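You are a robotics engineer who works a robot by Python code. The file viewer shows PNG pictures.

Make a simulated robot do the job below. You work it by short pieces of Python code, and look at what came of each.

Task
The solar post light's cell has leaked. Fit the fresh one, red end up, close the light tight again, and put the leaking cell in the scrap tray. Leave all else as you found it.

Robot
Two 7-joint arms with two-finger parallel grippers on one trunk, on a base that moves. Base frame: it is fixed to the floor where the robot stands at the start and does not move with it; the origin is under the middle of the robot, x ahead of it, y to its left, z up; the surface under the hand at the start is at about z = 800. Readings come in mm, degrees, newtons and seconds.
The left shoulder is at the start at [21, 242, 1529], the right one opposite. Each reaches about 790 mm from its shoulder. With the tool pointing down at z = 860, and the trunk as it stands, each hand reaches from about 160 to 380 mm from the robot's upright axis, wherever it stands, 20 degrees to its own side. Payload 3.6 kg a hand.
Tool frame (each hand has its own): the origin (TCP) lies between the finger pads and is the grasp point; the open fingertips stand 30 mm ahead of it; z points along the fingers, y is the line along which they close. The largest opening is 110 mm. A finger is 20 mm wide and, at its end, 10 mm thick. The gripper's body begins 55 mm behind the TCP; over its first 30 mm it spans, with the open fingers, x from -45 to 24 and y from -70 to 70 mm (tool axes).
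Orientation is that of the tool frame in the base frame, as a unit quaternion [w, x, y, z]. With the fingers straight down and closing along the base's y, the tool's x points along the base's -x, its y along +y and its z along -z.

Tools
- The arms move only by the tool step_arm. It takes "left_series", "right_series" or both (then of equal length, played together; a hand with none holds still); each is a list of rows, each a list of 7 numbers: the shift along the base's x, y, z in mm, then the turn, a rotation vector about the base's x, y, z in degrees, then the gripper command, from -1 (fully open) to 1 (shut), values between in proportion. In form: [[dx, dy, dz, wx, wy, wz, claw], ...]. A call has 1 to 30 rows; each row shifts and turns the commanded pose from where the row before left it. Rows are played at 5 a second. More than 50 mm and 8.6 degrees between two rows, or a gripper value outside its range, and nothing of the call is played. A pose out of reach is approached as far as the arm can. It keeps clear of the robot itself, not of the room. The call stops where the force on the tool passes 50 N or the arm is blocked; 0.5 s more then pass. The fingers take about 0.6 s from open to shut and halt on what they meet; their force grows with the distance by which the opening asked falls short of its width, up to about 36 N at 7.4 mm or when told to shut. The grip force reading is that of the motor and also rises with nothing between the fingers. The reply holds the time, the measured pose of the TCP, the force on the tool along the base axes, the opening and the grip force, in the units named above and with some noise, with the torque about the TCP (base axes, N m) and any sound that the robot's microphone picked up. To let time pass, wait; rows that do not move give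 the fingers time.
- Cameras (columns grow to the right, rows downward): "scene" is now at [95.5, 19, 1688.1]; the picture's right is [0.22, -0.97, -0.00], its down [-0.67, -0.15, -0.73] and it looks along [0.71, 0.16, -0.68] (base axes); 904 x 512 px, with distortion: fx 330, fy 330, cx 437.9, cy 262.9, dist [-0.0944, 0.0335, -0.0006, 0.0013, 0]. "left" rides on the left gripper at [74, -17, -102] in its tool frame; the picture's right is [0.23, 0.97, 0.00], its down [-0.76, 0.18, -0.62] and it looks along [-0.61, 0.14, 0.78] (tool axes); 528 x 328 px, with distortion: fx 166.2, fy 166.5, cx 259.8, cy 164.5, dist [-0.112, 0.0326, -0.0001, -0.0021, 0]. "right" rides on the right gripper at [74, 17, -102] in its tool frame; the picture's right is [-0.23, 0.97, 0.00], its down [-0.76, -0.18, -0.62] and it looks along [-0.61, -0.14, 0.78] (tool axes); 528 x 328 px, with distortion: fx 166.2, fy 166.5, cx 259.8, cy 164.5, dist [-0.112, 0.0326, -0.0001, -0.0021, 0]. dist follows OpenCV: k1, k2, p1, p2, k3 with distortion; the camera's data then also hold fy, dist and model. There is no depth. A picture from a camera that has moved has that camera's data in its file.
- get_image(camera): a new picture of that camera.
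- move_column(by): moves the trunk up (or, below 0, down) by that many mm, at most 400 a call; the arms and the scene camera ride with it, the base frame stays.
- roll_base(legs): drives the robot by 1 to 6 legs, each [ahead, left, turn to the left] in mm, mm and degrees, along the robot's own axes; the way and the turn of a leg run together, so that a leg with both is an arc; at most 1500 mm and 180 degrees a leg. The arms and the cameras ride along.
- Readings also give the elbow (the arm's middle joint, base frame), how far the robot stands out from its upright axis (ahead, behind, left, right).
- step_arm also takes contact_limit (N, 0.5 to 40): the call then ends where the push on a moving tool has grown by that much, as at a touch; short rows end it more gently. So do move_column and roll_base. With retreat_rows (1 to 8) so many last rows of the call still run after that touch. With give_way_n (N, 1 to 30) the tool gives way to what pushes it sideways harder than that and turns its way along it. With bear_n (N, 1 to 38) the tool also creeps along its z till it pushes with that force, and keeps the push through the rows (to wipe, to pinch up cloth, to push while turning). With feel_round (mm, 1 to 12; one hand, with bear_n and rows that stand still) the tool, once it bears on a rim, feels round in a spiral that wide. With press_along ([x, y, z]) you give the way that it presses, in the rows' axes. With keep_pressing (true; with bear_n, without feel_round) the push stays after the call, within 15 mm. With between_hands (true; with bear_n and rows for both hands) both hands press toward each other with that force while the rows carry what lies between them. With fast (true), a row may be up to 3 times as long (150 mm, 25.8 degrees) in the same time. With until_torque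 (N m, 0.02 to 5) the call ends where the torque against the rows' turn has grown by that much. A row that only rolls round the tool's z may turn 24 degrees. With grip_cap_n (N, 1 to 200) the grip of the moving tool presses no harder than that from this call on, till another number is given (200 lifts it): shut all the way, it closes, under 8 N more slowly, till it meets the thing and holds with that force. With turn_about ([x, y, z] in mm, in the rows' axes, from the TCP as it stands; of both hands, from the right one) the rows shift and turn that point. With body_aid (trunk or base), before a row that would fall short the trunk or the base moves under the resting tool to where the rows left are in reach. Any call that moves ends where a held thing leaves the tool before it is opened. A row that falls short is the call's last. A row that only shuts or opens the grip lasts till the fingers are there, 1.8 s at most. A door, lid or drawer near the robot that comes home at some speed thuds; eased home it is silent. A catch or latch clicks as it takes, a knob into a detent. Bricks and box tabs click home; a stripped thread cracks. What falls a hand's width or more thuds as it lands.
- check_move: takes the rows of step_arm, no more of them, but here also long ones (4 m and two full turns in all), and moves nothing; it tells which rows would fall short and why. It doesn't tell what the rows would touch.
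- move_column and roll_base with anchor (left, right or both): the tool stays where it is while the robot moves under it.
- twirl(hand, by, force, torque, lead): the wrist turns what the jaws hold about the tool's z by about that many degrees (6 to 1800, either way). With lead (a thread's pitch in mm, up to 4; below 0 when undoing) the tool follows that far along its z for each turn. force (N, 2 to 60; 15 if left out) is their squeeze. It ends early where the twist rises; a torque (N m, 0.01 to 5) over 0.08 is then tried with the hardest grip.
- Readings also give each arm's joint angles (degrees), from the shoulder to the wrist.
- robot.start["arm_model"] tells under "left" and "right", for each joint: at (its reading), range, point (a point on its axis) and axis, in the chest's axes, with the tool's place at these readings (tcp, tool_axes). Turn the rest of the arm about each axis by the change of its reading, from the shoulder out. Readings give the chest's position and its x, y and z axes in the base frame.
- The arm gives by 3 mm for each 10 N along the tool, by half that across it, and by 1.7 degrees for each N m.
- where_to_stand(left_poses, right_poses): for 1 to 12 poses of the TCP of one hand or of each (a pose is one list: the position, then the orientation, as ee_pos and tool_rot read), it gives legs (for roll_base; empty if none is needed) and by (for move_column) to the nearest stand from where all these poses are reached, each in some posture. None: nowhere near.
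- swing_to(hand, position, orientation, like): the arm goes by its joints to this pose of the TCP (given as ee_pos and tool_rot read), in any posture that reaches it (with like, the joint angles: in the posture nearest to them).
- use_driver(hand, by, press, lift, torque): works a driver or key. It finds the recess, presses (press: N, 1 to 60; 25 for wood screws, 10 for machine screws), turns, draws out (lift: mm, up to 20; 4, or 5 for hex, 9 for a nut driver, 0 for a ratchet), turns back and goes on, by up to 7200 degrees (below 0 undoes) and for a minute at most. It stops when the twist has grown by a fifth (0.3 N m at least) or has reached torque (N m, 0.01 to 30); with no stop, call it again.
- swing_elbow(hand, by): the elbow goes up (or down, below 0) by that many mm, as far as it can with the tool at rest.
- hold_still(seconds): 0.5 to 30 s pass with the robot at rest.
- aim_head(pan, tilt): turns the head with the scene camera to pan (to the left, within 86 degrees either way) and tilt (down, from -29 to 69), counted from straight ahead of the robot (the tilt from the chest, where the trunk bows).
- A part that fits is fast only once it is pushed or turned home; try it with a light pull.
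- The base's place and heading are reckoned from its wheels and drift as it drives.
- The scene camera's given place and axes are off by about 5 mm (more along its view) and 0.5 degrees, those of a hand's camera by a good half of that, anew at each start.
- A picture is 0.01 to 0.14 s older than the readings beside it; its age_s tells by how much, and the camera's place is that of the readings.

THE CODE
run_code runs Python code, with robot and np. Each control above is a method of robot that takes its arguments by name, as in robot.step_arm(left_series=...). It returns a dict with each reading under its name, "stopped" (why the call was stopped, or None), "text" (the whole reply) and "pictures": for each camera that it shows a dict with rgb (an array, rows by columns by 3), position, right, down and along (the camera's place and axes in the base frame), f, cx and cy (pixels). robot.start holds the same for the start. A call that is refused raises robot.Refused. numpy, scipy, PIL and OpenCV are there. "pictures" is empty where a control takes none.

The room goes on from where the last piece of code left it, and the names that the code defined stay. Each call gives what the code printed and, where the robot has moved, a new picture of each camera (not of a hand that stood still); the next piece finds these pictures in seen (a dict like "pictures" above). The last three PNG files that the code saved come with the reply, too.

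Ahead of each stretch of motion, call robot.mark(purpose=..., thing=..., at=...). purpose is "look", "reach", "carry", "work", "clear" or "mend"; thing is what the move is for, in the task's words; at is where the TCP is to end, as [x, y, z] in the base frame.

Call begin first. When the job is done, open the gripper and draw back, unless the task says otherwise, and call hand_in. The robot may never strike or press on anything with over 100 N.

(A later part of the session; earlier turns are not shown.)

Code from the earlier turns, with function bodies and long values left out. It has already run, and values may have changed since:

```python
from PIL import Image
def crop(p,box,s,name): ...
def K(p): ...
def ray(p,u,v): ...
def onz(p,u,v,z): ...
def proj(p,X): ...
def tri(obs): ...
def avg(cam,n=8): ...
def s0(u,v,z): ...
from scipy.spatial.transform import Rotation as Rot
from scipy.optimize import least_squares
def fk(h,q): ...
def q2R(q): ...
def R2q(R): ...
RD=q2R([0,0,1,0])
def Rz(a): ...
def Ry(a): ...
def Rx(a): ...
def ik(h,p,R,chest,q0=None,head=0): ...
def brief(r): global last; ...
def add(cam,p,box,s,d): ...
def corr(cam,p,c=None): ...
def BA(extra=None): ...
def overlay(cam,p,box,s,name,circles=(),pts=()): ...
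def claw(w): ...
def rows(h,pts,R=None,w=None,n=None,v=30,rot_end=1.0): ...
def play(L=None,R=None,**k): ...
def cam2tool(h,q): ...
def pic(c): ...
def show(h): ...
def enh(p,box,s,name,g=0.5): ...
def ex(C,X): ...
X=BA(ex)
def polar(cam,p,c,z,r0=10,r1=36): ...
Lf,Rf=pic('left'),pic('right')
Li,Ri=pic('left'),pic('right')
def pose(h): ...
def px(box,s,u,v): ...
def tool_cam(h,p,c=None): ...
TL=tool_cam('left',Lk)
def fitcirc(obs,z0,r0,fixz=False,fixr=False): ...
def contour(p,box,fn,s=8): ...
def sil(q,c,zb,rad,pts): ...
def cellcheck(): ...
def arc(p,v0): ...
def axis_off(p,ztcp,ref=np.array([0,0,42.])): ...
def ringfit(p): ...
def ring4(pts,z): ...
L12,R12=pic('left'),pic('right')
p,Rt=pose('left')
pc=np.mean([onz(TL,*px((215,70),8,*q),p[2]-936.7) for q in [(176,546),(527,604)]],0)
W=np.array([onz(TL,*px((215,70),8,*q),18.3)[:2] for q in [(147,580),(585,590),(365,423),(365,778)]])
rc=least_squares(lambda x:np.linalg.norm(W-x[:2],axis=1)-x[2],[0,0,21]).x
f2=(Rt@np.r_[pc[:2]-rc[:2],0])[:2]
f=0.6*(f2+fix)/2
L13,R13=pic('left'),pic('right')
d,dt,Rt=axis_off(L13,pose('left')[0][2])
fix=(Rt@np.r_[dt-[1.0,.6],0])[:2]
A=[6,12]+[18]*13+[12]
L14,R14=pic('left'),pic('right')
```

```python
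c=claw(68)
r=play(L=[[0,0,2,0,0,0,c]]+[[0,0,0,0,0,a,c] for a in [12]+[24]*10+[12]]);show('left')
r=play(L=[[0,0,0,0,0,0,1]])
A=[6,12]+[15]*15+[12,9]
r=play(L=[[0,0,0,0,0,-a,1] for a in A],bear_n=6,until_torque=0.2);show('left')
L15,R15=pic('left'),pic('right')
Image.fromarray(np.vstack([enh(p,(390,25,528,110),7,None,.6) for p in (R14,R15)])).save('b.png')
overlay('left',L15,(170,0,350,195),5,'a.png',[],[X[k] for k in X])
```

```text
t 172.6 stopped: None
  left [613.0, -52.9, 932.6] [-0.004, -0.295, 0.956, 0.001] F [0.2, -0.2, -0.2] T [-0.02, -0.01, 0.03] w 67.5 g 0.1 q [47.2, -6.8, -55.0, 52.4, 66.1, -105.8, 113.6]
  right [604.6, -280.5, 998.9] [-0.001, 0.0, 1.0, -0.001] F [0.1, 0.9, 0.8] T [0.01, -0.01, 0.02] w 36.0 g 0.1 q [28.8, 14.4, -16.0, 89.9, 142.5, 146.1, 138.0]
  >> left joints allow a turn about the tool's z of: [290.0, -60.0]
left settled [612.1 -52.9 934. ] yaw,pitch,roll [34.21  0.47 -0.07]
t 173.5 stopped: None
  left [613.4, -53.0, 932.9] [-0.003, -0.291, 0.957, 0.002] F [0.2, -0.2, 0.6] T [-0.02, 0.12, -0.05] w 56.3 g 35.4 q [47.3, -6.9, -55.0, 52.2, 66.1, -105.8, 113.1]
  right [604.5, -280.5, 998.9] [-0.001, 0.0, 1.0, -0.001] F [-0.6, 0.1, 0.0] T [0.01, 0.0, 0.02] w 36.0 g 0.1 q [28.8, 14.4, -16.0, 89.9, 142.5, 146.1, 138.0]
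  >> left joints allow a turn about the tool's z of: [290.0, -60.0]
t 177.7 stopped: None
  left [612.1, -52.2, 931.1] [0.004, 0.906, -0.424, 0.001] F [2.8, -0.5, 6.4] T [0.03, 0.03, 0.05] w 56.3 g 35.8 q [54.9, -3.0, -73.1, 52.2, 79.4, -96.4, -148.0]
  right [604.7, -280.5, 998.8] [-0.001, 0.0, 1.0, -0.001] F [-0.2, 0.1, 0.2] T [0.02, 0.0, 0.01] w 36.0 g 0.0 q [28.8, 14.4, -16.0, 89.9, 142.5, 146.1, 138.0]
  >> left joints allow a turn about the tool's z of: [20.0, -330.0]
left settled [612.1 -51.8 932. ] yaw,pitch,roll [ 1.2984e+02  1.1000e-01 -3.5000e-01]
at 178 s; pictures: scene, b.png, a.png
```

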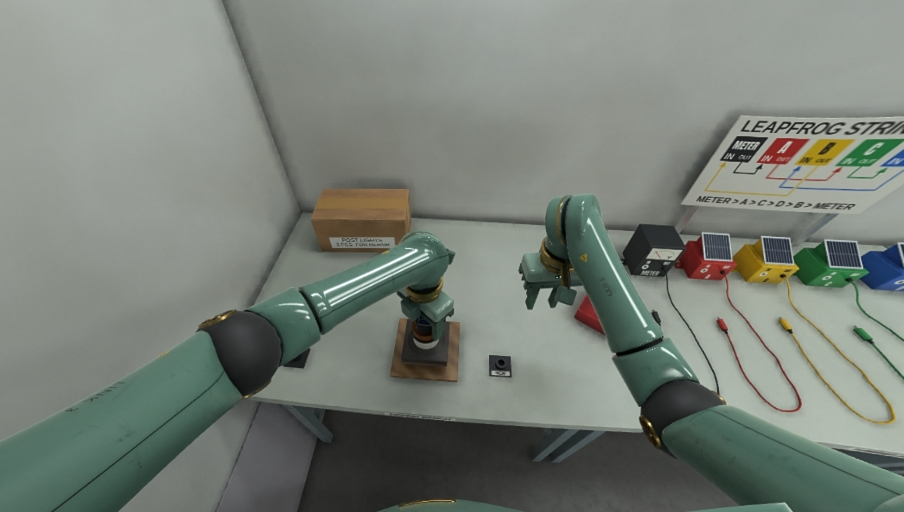

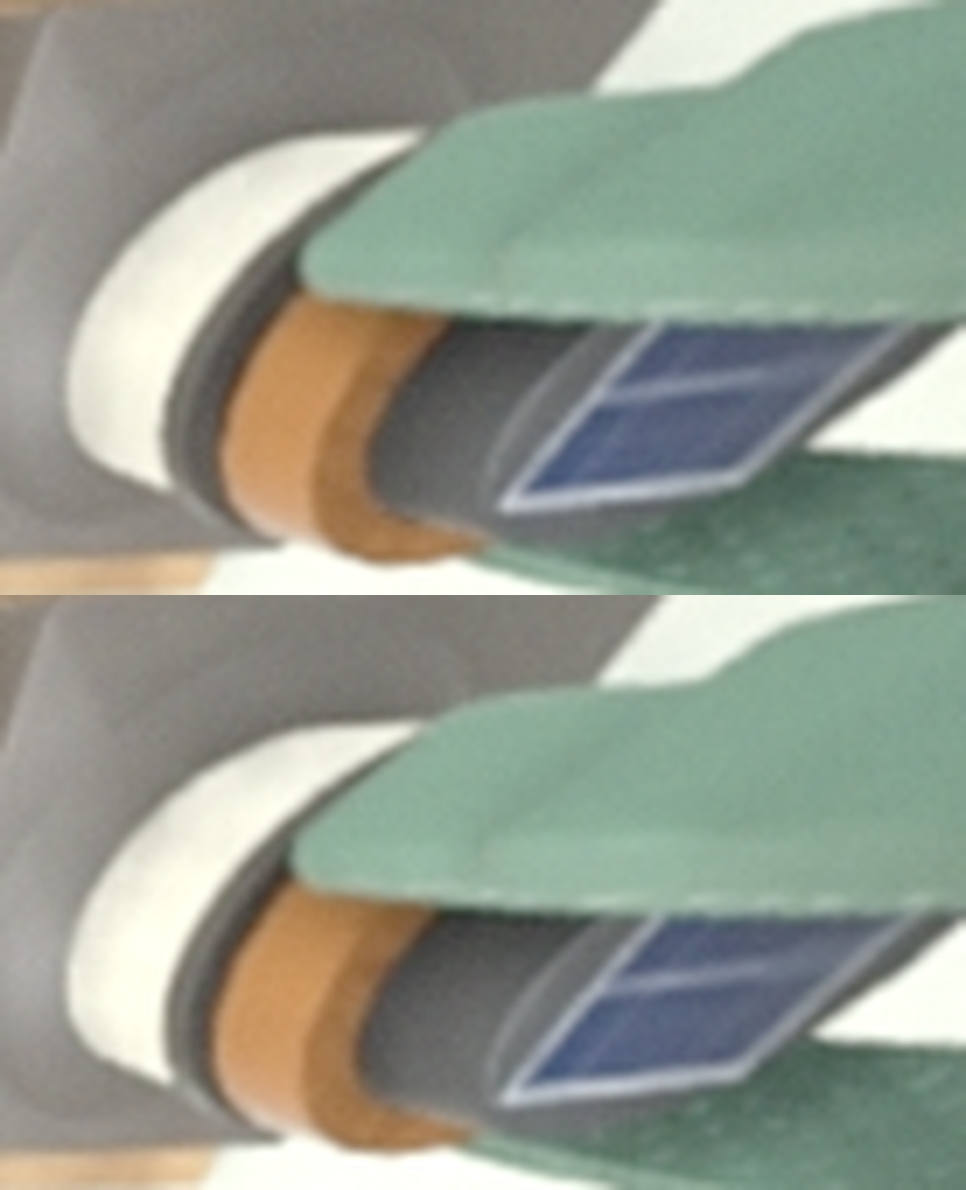

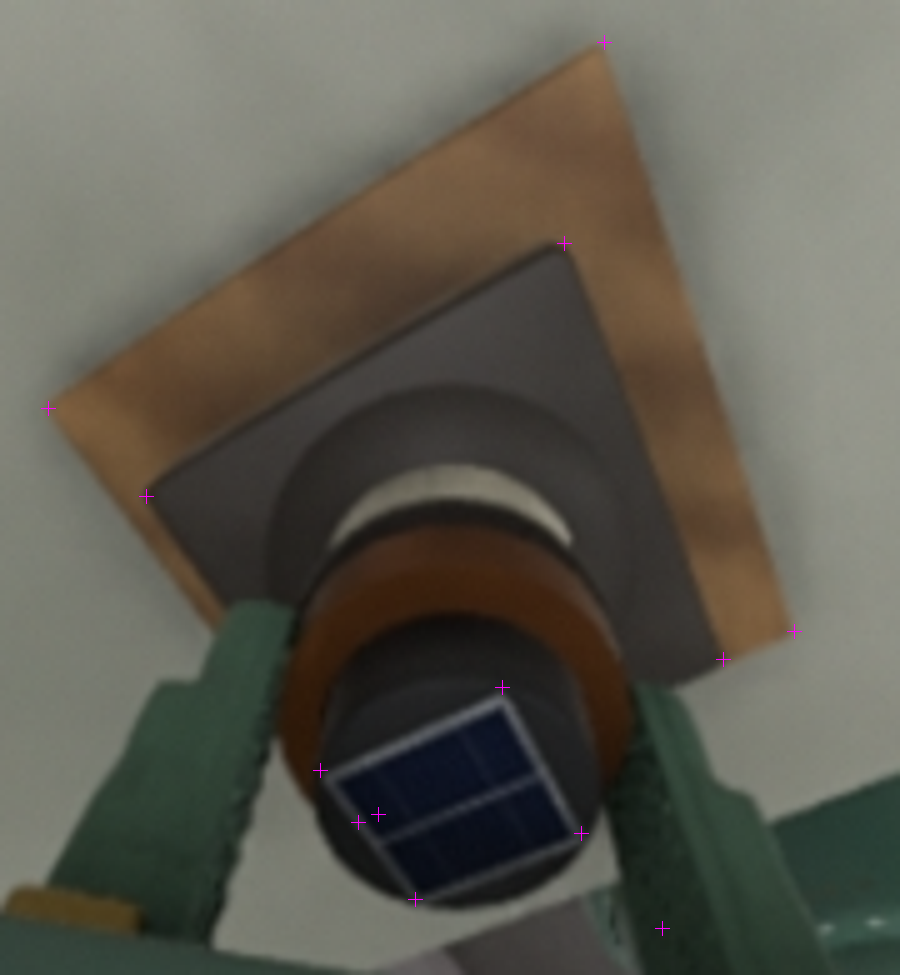

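```python
r=play(L=[[0,0,2.2,0,0,0,c]]+[[0,0,0,0,0,a,c] for a in [12]+[24]*10+[12]]);show('left')
r=play(L=[[0,0,0,0,0,0,1]])
A=[6]+[12]*7+[8]*21
r=play(L=[[0,0,0,0,0,-a,1] for a in A],bear_n=14,until_torque=0.25);show('left')
L16,R16=pic('left'),pic('right')
Image.fromarray(np.vstack([enh(p,(390,25,528,110),7,None,.6) for p in (R15,R16)])).save('b.png')
overlay('left',L16,(170,0,350,195),5,'a.png',[],[X[k] for k in X])
```

```text
t 181.0 stopped: None
  left [612.3, -52.4, 931.1] [-0.004, -0.294, 0.956, 0.002] F [0.4, 0.0, -0.8] T [0.02, 0.03, 0.01] w 68.3 g 0.0 q [44.4, -9.7, -47.2, 51.1, 58.8, -107.8, 110.5]
  right [604.5, -280.4, 998.9] [-0.001, 0.0, 1.0, -0.001] F [0.7, -0.1, -0.4] T [-0.02, -0.01, -0.03] w 36.0 g 0.0 q [28.8, 14.4, -15.9, 89.8, 142.5, 146.1, 138.0]
  >> left joints allow a turn about the tool's z of: [280.0, -60.0]
left settled [611.8 -52.7 931.4] yaw,pitch,roll [33.97  0.35  0.2 ]
t 181.9 stopped: None
  left [612.7, -52.7, 931.6] [0.0, -0.292, 0.956, 0.003] F [2.1, -0.9, 1.8] T [-0.01, -0.07, -0.01] w 56.6 g 35.4 q [44.3, -9.7, -47.3, 51.5, 58.5, -107.8, 110.7]
  right [604.7, -280.5, 998.8] [-0.001, 0.0, 1.0, -0.001] F [0.5, 0.0, 1.3] T [-0.01, -0.01, -0.03] w 36.0 g 0.1 q [28.8, 14.4, -15.9, 89.8, 142.5, 146.0, 138.0]
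  >> left joints allow a turn about the tool's z of: [280.0, -60.0]
t 187.0 stopped: stopped in row 24 (left hand): the torque grew by the amount asked; the commanded pose is now the measured one
  left [613.1, -51.9, 927.9] [0.001, 0.992, 0.124, 0.004] F [1.2, 0.9, -1.0] T [0.07, 0.01, -0.26] w 56.6 g 35.6 q [51.8, -4.4, -66.5, 51.7, 73.5, -99.3, -84.7]
  right [604.7, -280.2, 999.0] [-0.001, 0.0, 1.0, -0.002] F [-0.2, 0.8, -0.9] T [0.01, 0.0, -0.01] w 36.0 g 0.1 q [28.8, 14.4, -16.0, 89.9, 142.5, 146.1, 138.0]
  >> left joints allow a turn about the tool's z of: [90.0, -260.0]
  >> stopped in row 24 (left hand): the torque grew by the amount asked; the commanded pose is now the measured one
left settled [612.4 -52.3 928.2] yaw,pitch,roll [-165.59   -0.32   -0.  ]
at 187 s; pictures: scene, left, b.png, a.png
```

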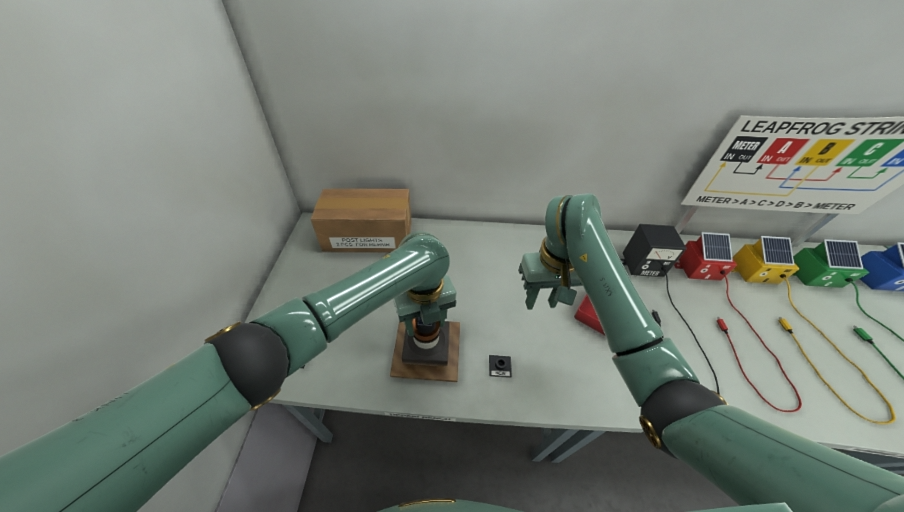

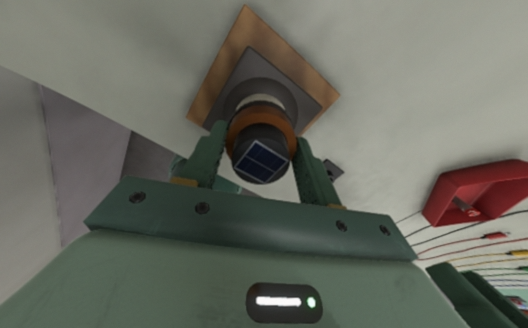

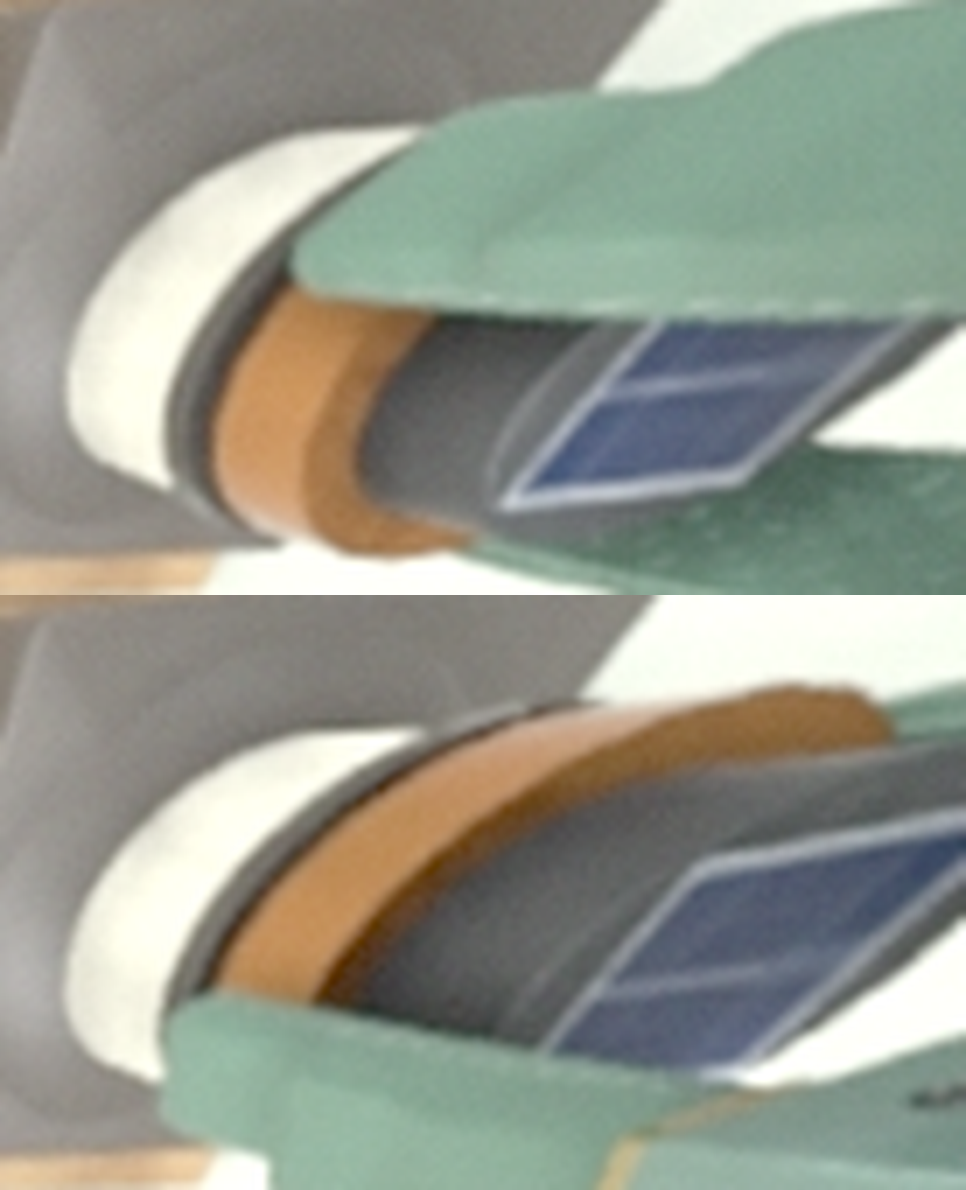

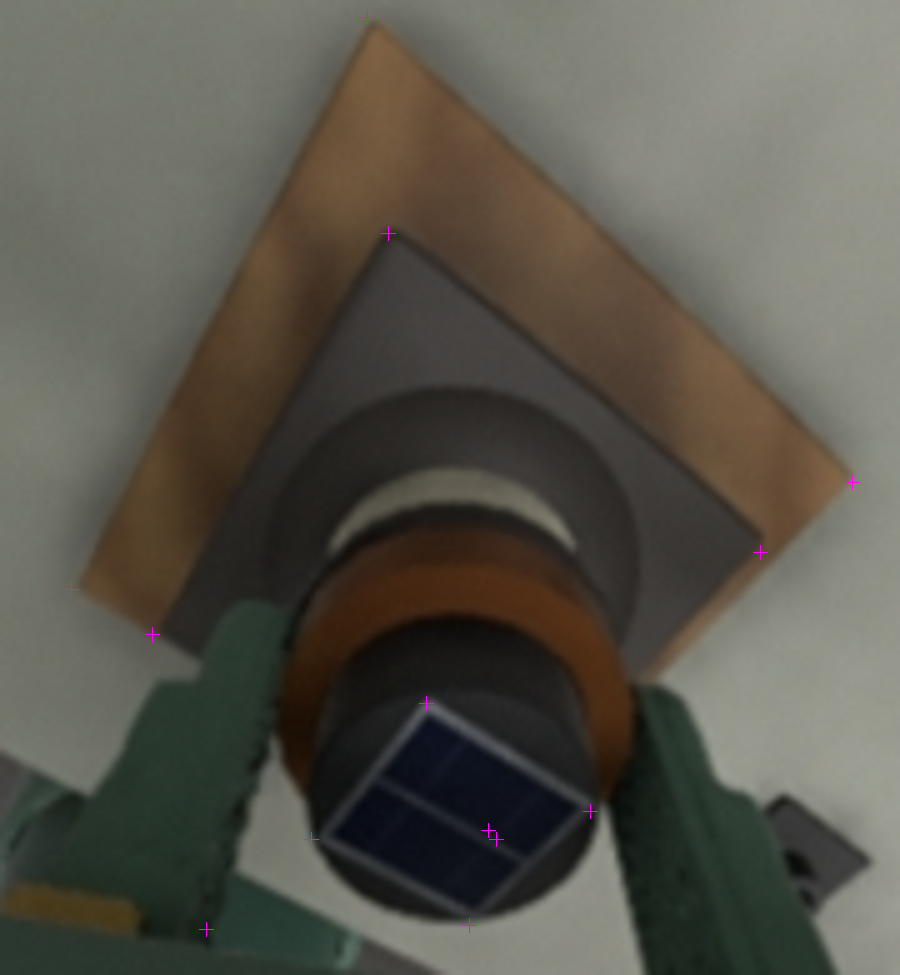

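```python
y0=Rot.from_matrix(pose('left')[1]@RD.T).as_euler('zyx',degrees=True)[0]
r=play(L=[[0,0,0,0,0,-.5,1],[0,0,0,0,0,-.5,1],[0,0,0,0,0,-1,1],[0,0,0,0,0,-1,1]],bear_n=22,keep_pressing=True,until_torque=1.5);show('left')
L17,R17=pic('left'),pic('right')
Image.fromarray(np.vstack([enh(p,(335,0,528,115),5,None,.7) for p in (R16,R17)])).save('b.png')
```

```text
t 188.1 stopped: None
  left [615.0, -52.8, 927.0] [0.004, 0.993, 0.115, 0.005] F [-2.1, 4.1, 19.8] T [0.16, 0.12, 0.67] w 56.5 g 35.2 q [51.9, -4.7, -66.6, 50.6, 73.1, -98.0, -86.8]
  right [602.9, -280.0, 999.4] [0.0, 0.0, 1.0, -0.002] F [0.6, 0.0, -0.3] T [0.0, 0.03, 0.0] w 36.0 g 0.1 q [28.8, 14.4, -15.9, 89.8, 142.5, 146.0, 138.0]
  >> left joints allow a turn about the tool's z of: [80.0, -270.0]
left settled [613.4 -52.6 927.8] yaw,pitch,roll [-166.68   -0.63   -0.27]
at 188 s; pictures: scene, b.png
```

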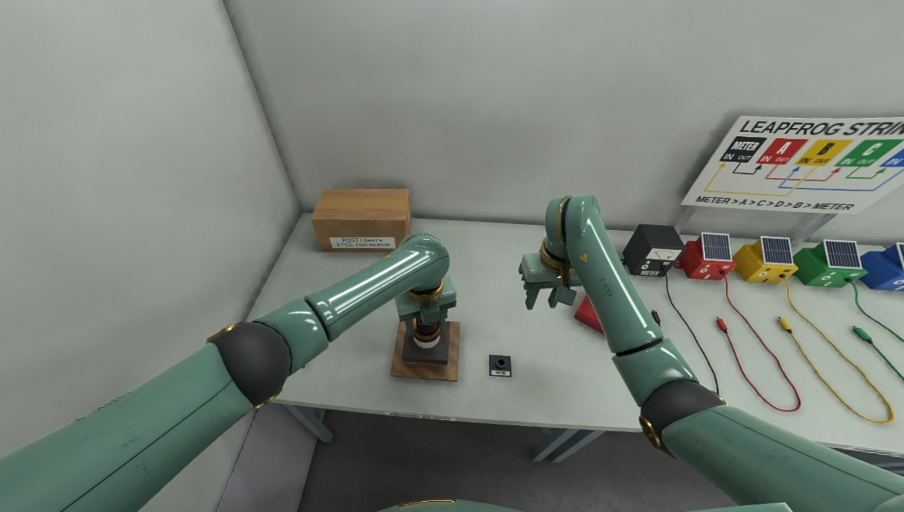

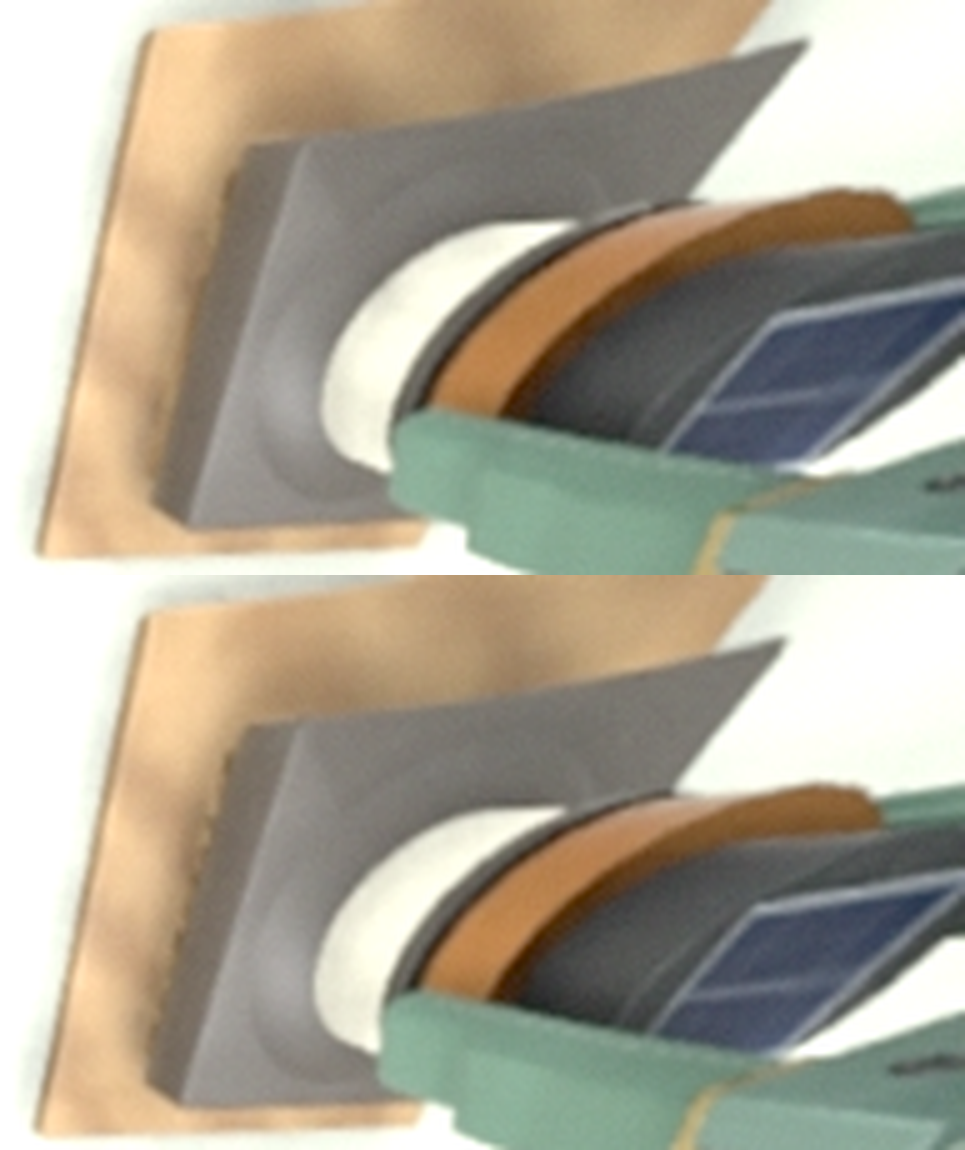

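```python
r=play(L=[[0,0,0,0,0,-.6,1],[0,0,0,0,0,-.6,1]],bear_n=22,keep_pressing=True);show('left')
L18,R18=pic('left'),pic('right')
Image.fromarray(np.vstack([enh(p,(335,0,528,115),5,None,.7) for p in (R17,R18)])).save('b.png')
Image.fromarray(np.hstack([enh(p,(180,0,345,195),4,None,.6) for p in (Lf,L18)])).save('a.png')
```

```text
t 188.9 stopped: None
  left [614.1, -51.8, 927.3] [0.002, 0.994, 0.106, 0.004] F [-2.6, 4.1, 20.3] T [0.12, 0.07, 0.55] w 56.6 g 35.9 q [52.0, -5.0, -66.6, 49.9, 73.1, -97.8, -88.2]
  right [602.8, -280.0, 999.8] [0.0, 0.0, 1.0, -0.002] F [-0.4, -0.7, -1.1] T [0.01, 0.0, -0.03] w 36.0 g 0.0 q [28.8, 14.4, -15.9, 89.8, 142.5, 146.0, 138.0]
  >> left joints allow a turn about the tool's z of: [80.0, -270.0]
left settled [613.5 -52.8 927.4] yaw,pitch,roll [-167.77   -0.48   -0.22]
at 189 s; pictures: scene, b.png, a.png
```

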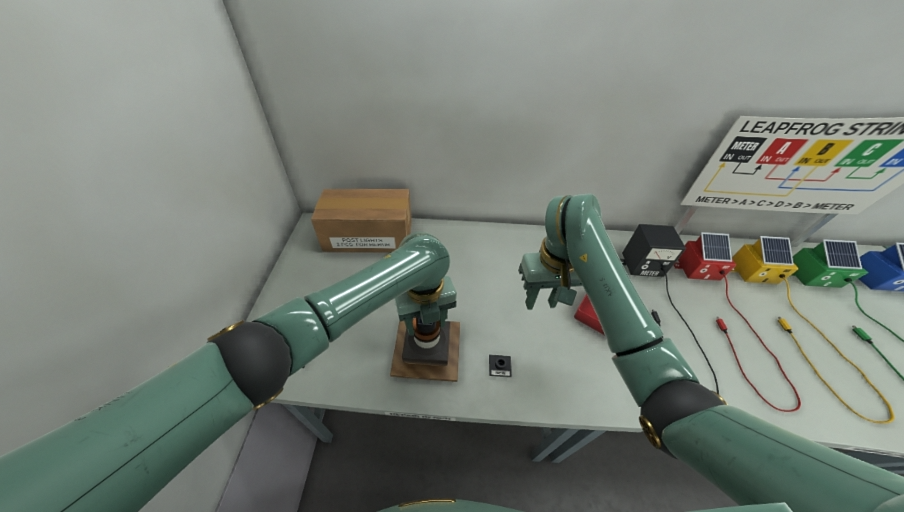

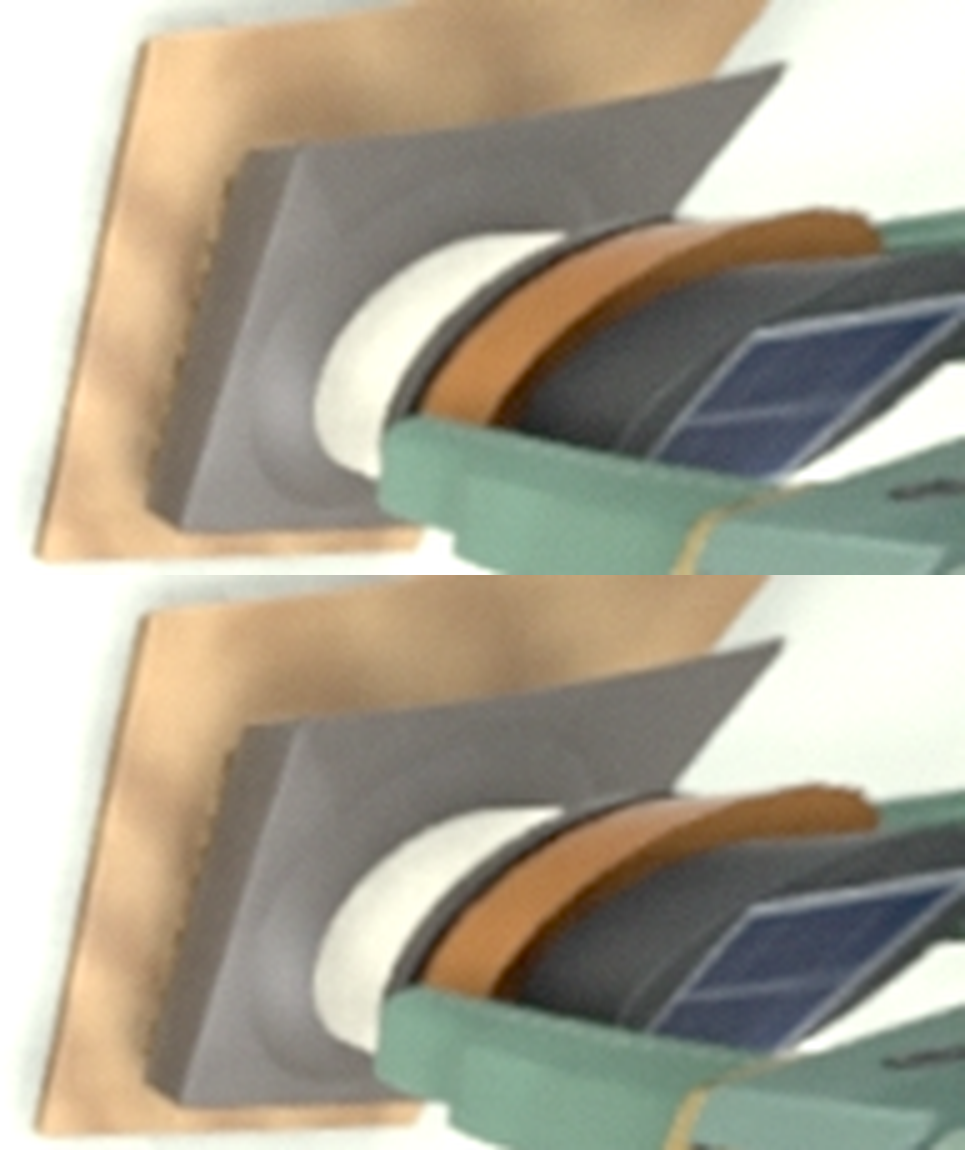

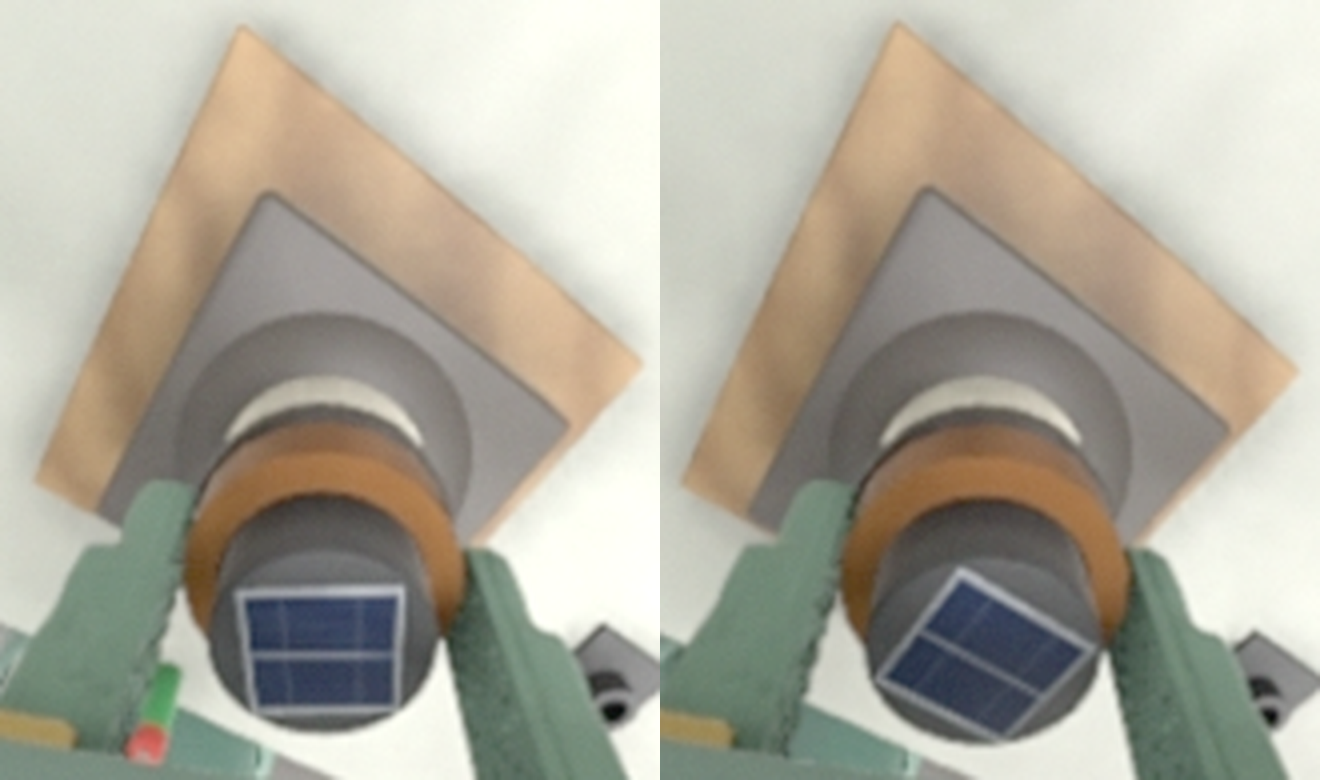

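```python
c=claw(66)
r=play(L=[[0,0,6.5,0,0,0.8,1],[0,0,0,0,0,0,c],[0,0,5.5,0,0,0,c]]);show('left')
L19,R19=pic('left'),pic('right')
Image.fromarray(np.hstack([enh(p,(180,0,345,195),4,None,.6) for p in (Lf,L19)])).save('a.png')
print(axis_off(L19,pose('left')[0][2])[1])
```

```text
t 190.1 stopped: None
  left [613.5, -51.0, 930.1] [0.002, 0.995, 0.102, 0.005] F [-1.1, 0.1, 1.1] T [0.0, 0.02, -0.01] w 65.7 g 0.1 q [51.8, -4.0, -66.4, 52.5, 73.7, -99.5, -87.1]
  right [604.4, -281.1, 998.4] [0.0, 0.0, 1.0, -0.001] F [-0.1, -0.7, 0.0] T [0.0, -0.01, -0.02] w 36.0 g 0.0 q [28.8, 14.4, -16.0, 89.9, 142.5, 146.1, 138.0]
  >> left joints allow a turn about the tool's z of: [80.0, -270.0]
left settled [612.9 -52.  930.9] yaw,pitch,roll [-168.37   -0.59   -0.25]
[3.29565705 2.81983698]
at 190 s; pictures: scene, left, a.png
```

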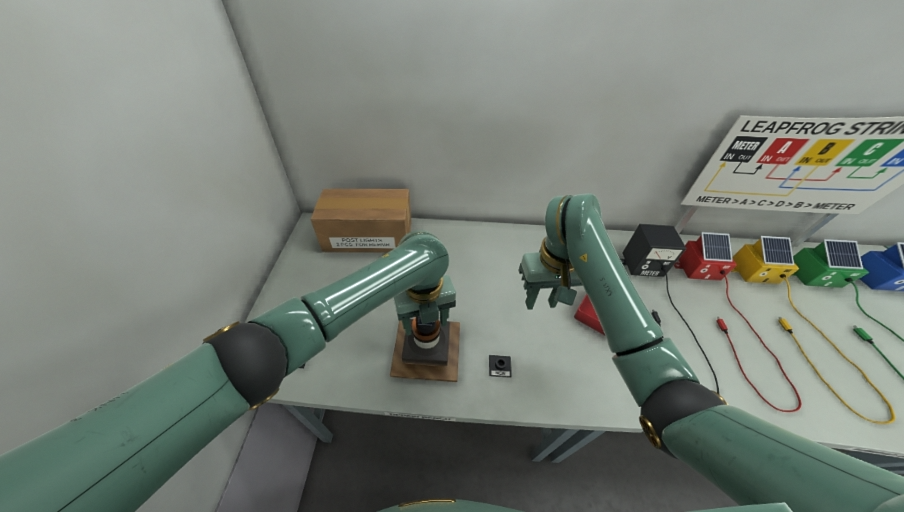

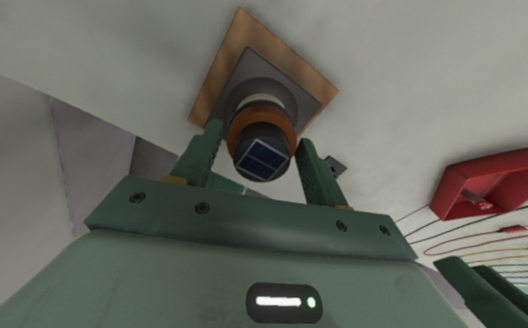

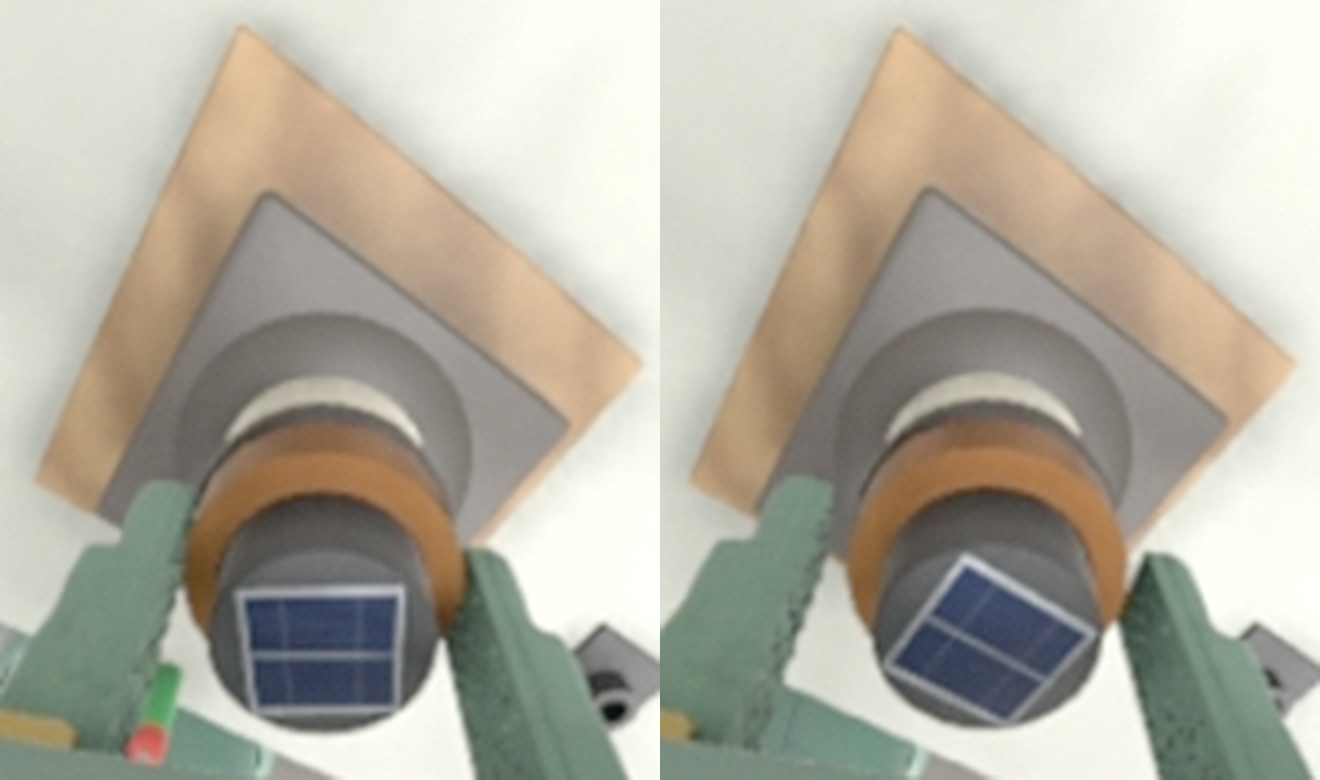

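```python
r=play(L=[[1.0,-.9,3.5,0,0,0,c],[0,0,0,0,0,0,1]]);show('left')
L20,R20=pic('left'),pic('right')
r=play(L=[[0,0,0,0,0,-a,1] for a in (.3,.7,1,1,1,1)],bear_n=20,keep_pressing=True,until_torque=1.2);show('left')
L21,R21=pic('left'),pic('right')
Image.fromarray(np.vstack([enh(p,(335,0,528,115),5,None,.7) for p in (R20,R21)])).save('b.png')
Image.fromarray(np.hstack([enh(p,(180,0,345,195),4,None,.6) for p in (L20,L21)])).save('a.png')
```

```text
t 191.1 stopped: None
  left [614.3, -52.4, 933.2] [0.001, 0.995, 0.102, 0.004] F [-1.8, 2.6, -0.4] T [-0.03, -0.04, -0.03] w 56.7 g 35.9 q [52.1, -4.4, -66.3, 52.0, 74.0, -99.9, -87.1]
  right [604.4, -280.6, 998.4] [0.0, 0.0, 1.0, -0.002] F [-0.5, -0.6, 0.4] T [0.02, 0.01, -0.01] w 36.0 g 0.1 q [28.8, 14.4, -16.0, 89.8, 142.5, 146.1, 138.0]
  >> left joints allow a turn about the tool's z of: [80.0, -270.0]
left settled [613.9 -53.3 934. ] yaw,pitch,roll [-1.6839e+02 -3.5000e-01 -1.4000e-01]
t 192.7 stopped: None
  left [615.7, -52.2, 930.2] [0.0, 0.998, 0.068, 0.003] F [-2.9, 4.6, 16.4] T [0.11, 0.07, 0.48] w 57.1 g 36.1 q [52.4, -5.0, -66.6, 50.2, 73.7, -99.0, -92.0]
  right [603.3, -280.3, 1000.1] [0.0, 0.0, 1.0, -0.002] F [0.0, 0.7, 0.7] T [0.02, 0.03, -0.01] w 36.0 g 0.1 q [28.8, 14.4, -15.9, 89.8, 142.5, 146.0, 138.0]
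  >> left joints allow a turn about the tool's z of: [80.0, -270.0]
left settled [614.8 -53.  931.2] yaw,pitch,roll [-1.7229e+02 -2.6000e-01  4.0000e-02]
at 193 s; pictures: scene, left, b.png, a.png
```

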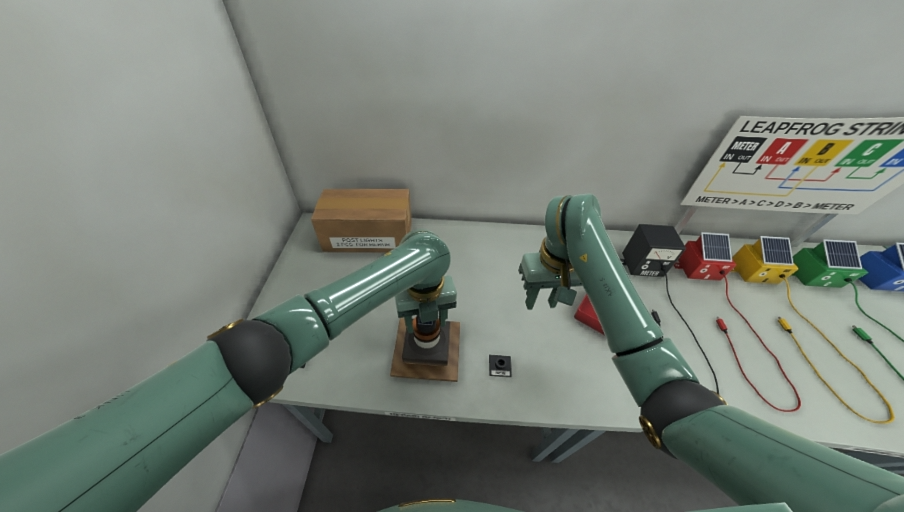

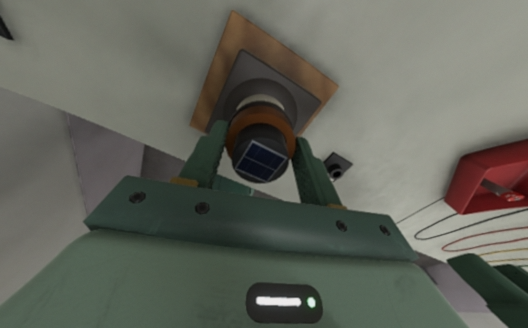

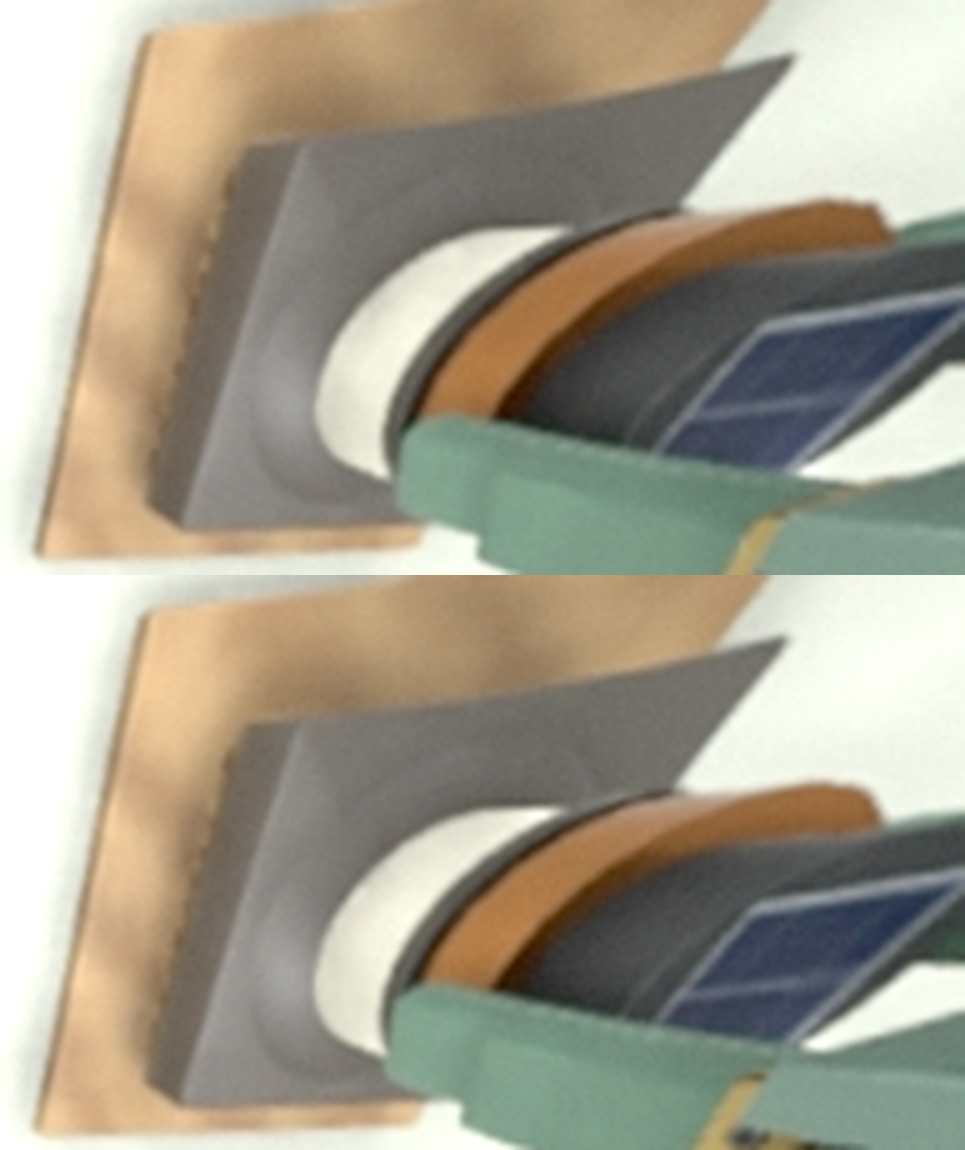

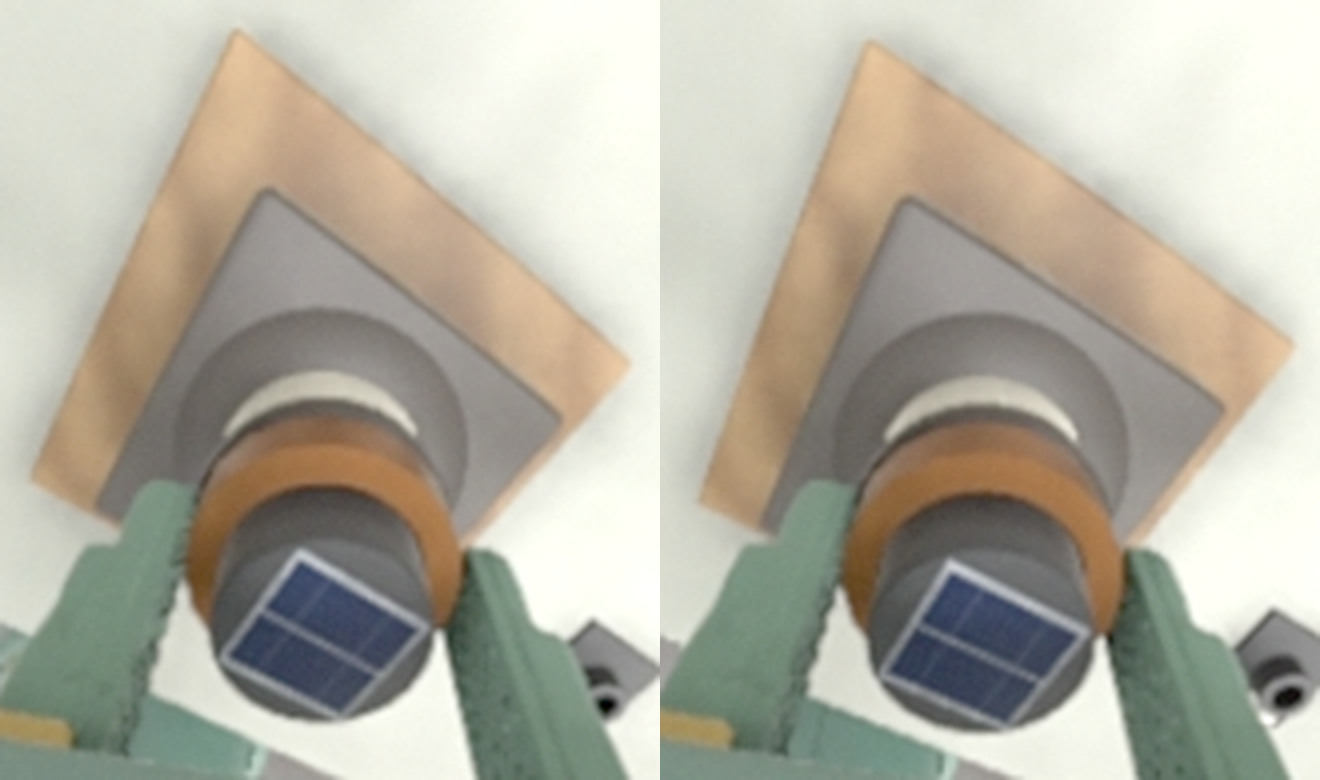

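```python
r=play(L=[[0,0,0,0,0,-a,1] for a in (.5,1.5,2.5,2.5,2)],bear_n=10,keep_pressing=True);show('left')
L22,R22=pic('left'),pic('right')
Image.fromarray(np.vstack([enh(p,(335,0,528,115),5,None,.7) for p in (R21,R22)])).save('b.png')
overlay('left',L22,(170,0,350,195),5,'a.png',[],[X[k] for k in X])
```

```text
t 194.2 stopped: None
  left [617.5, -52.9, 930.0] [0.0, 1.0, -0.013, 0.004] F [-1.3, 3.5, 8.1] T [0.07, 0.05, 0.26] w 56.6 g 35.8 q [52.5, -4.7, -67.3, 50.5, 73.9, -98.2, -101.2]
  right [603.8, -280.6, 1000.0] [0.0, 0.0, 1.0, -0.002] F [0.6, -0.2, -1.0] T [0.02, 0.01, 0.0] w 36.0 g 0.0 q [28.8, 14.4, -15.9, 89.8, 142.5, 146.1, 138.0]
  >> left joints allow a turn about the tool's z of: [70.0, -280.0]
left settled [615.7 -53.5 930.2] yaw,pitch,roll [ 1.7857e+02 -5.7000e-01 -8.0000e-02]
at 194 s; pictures: scene, left, b.png, a.png
```

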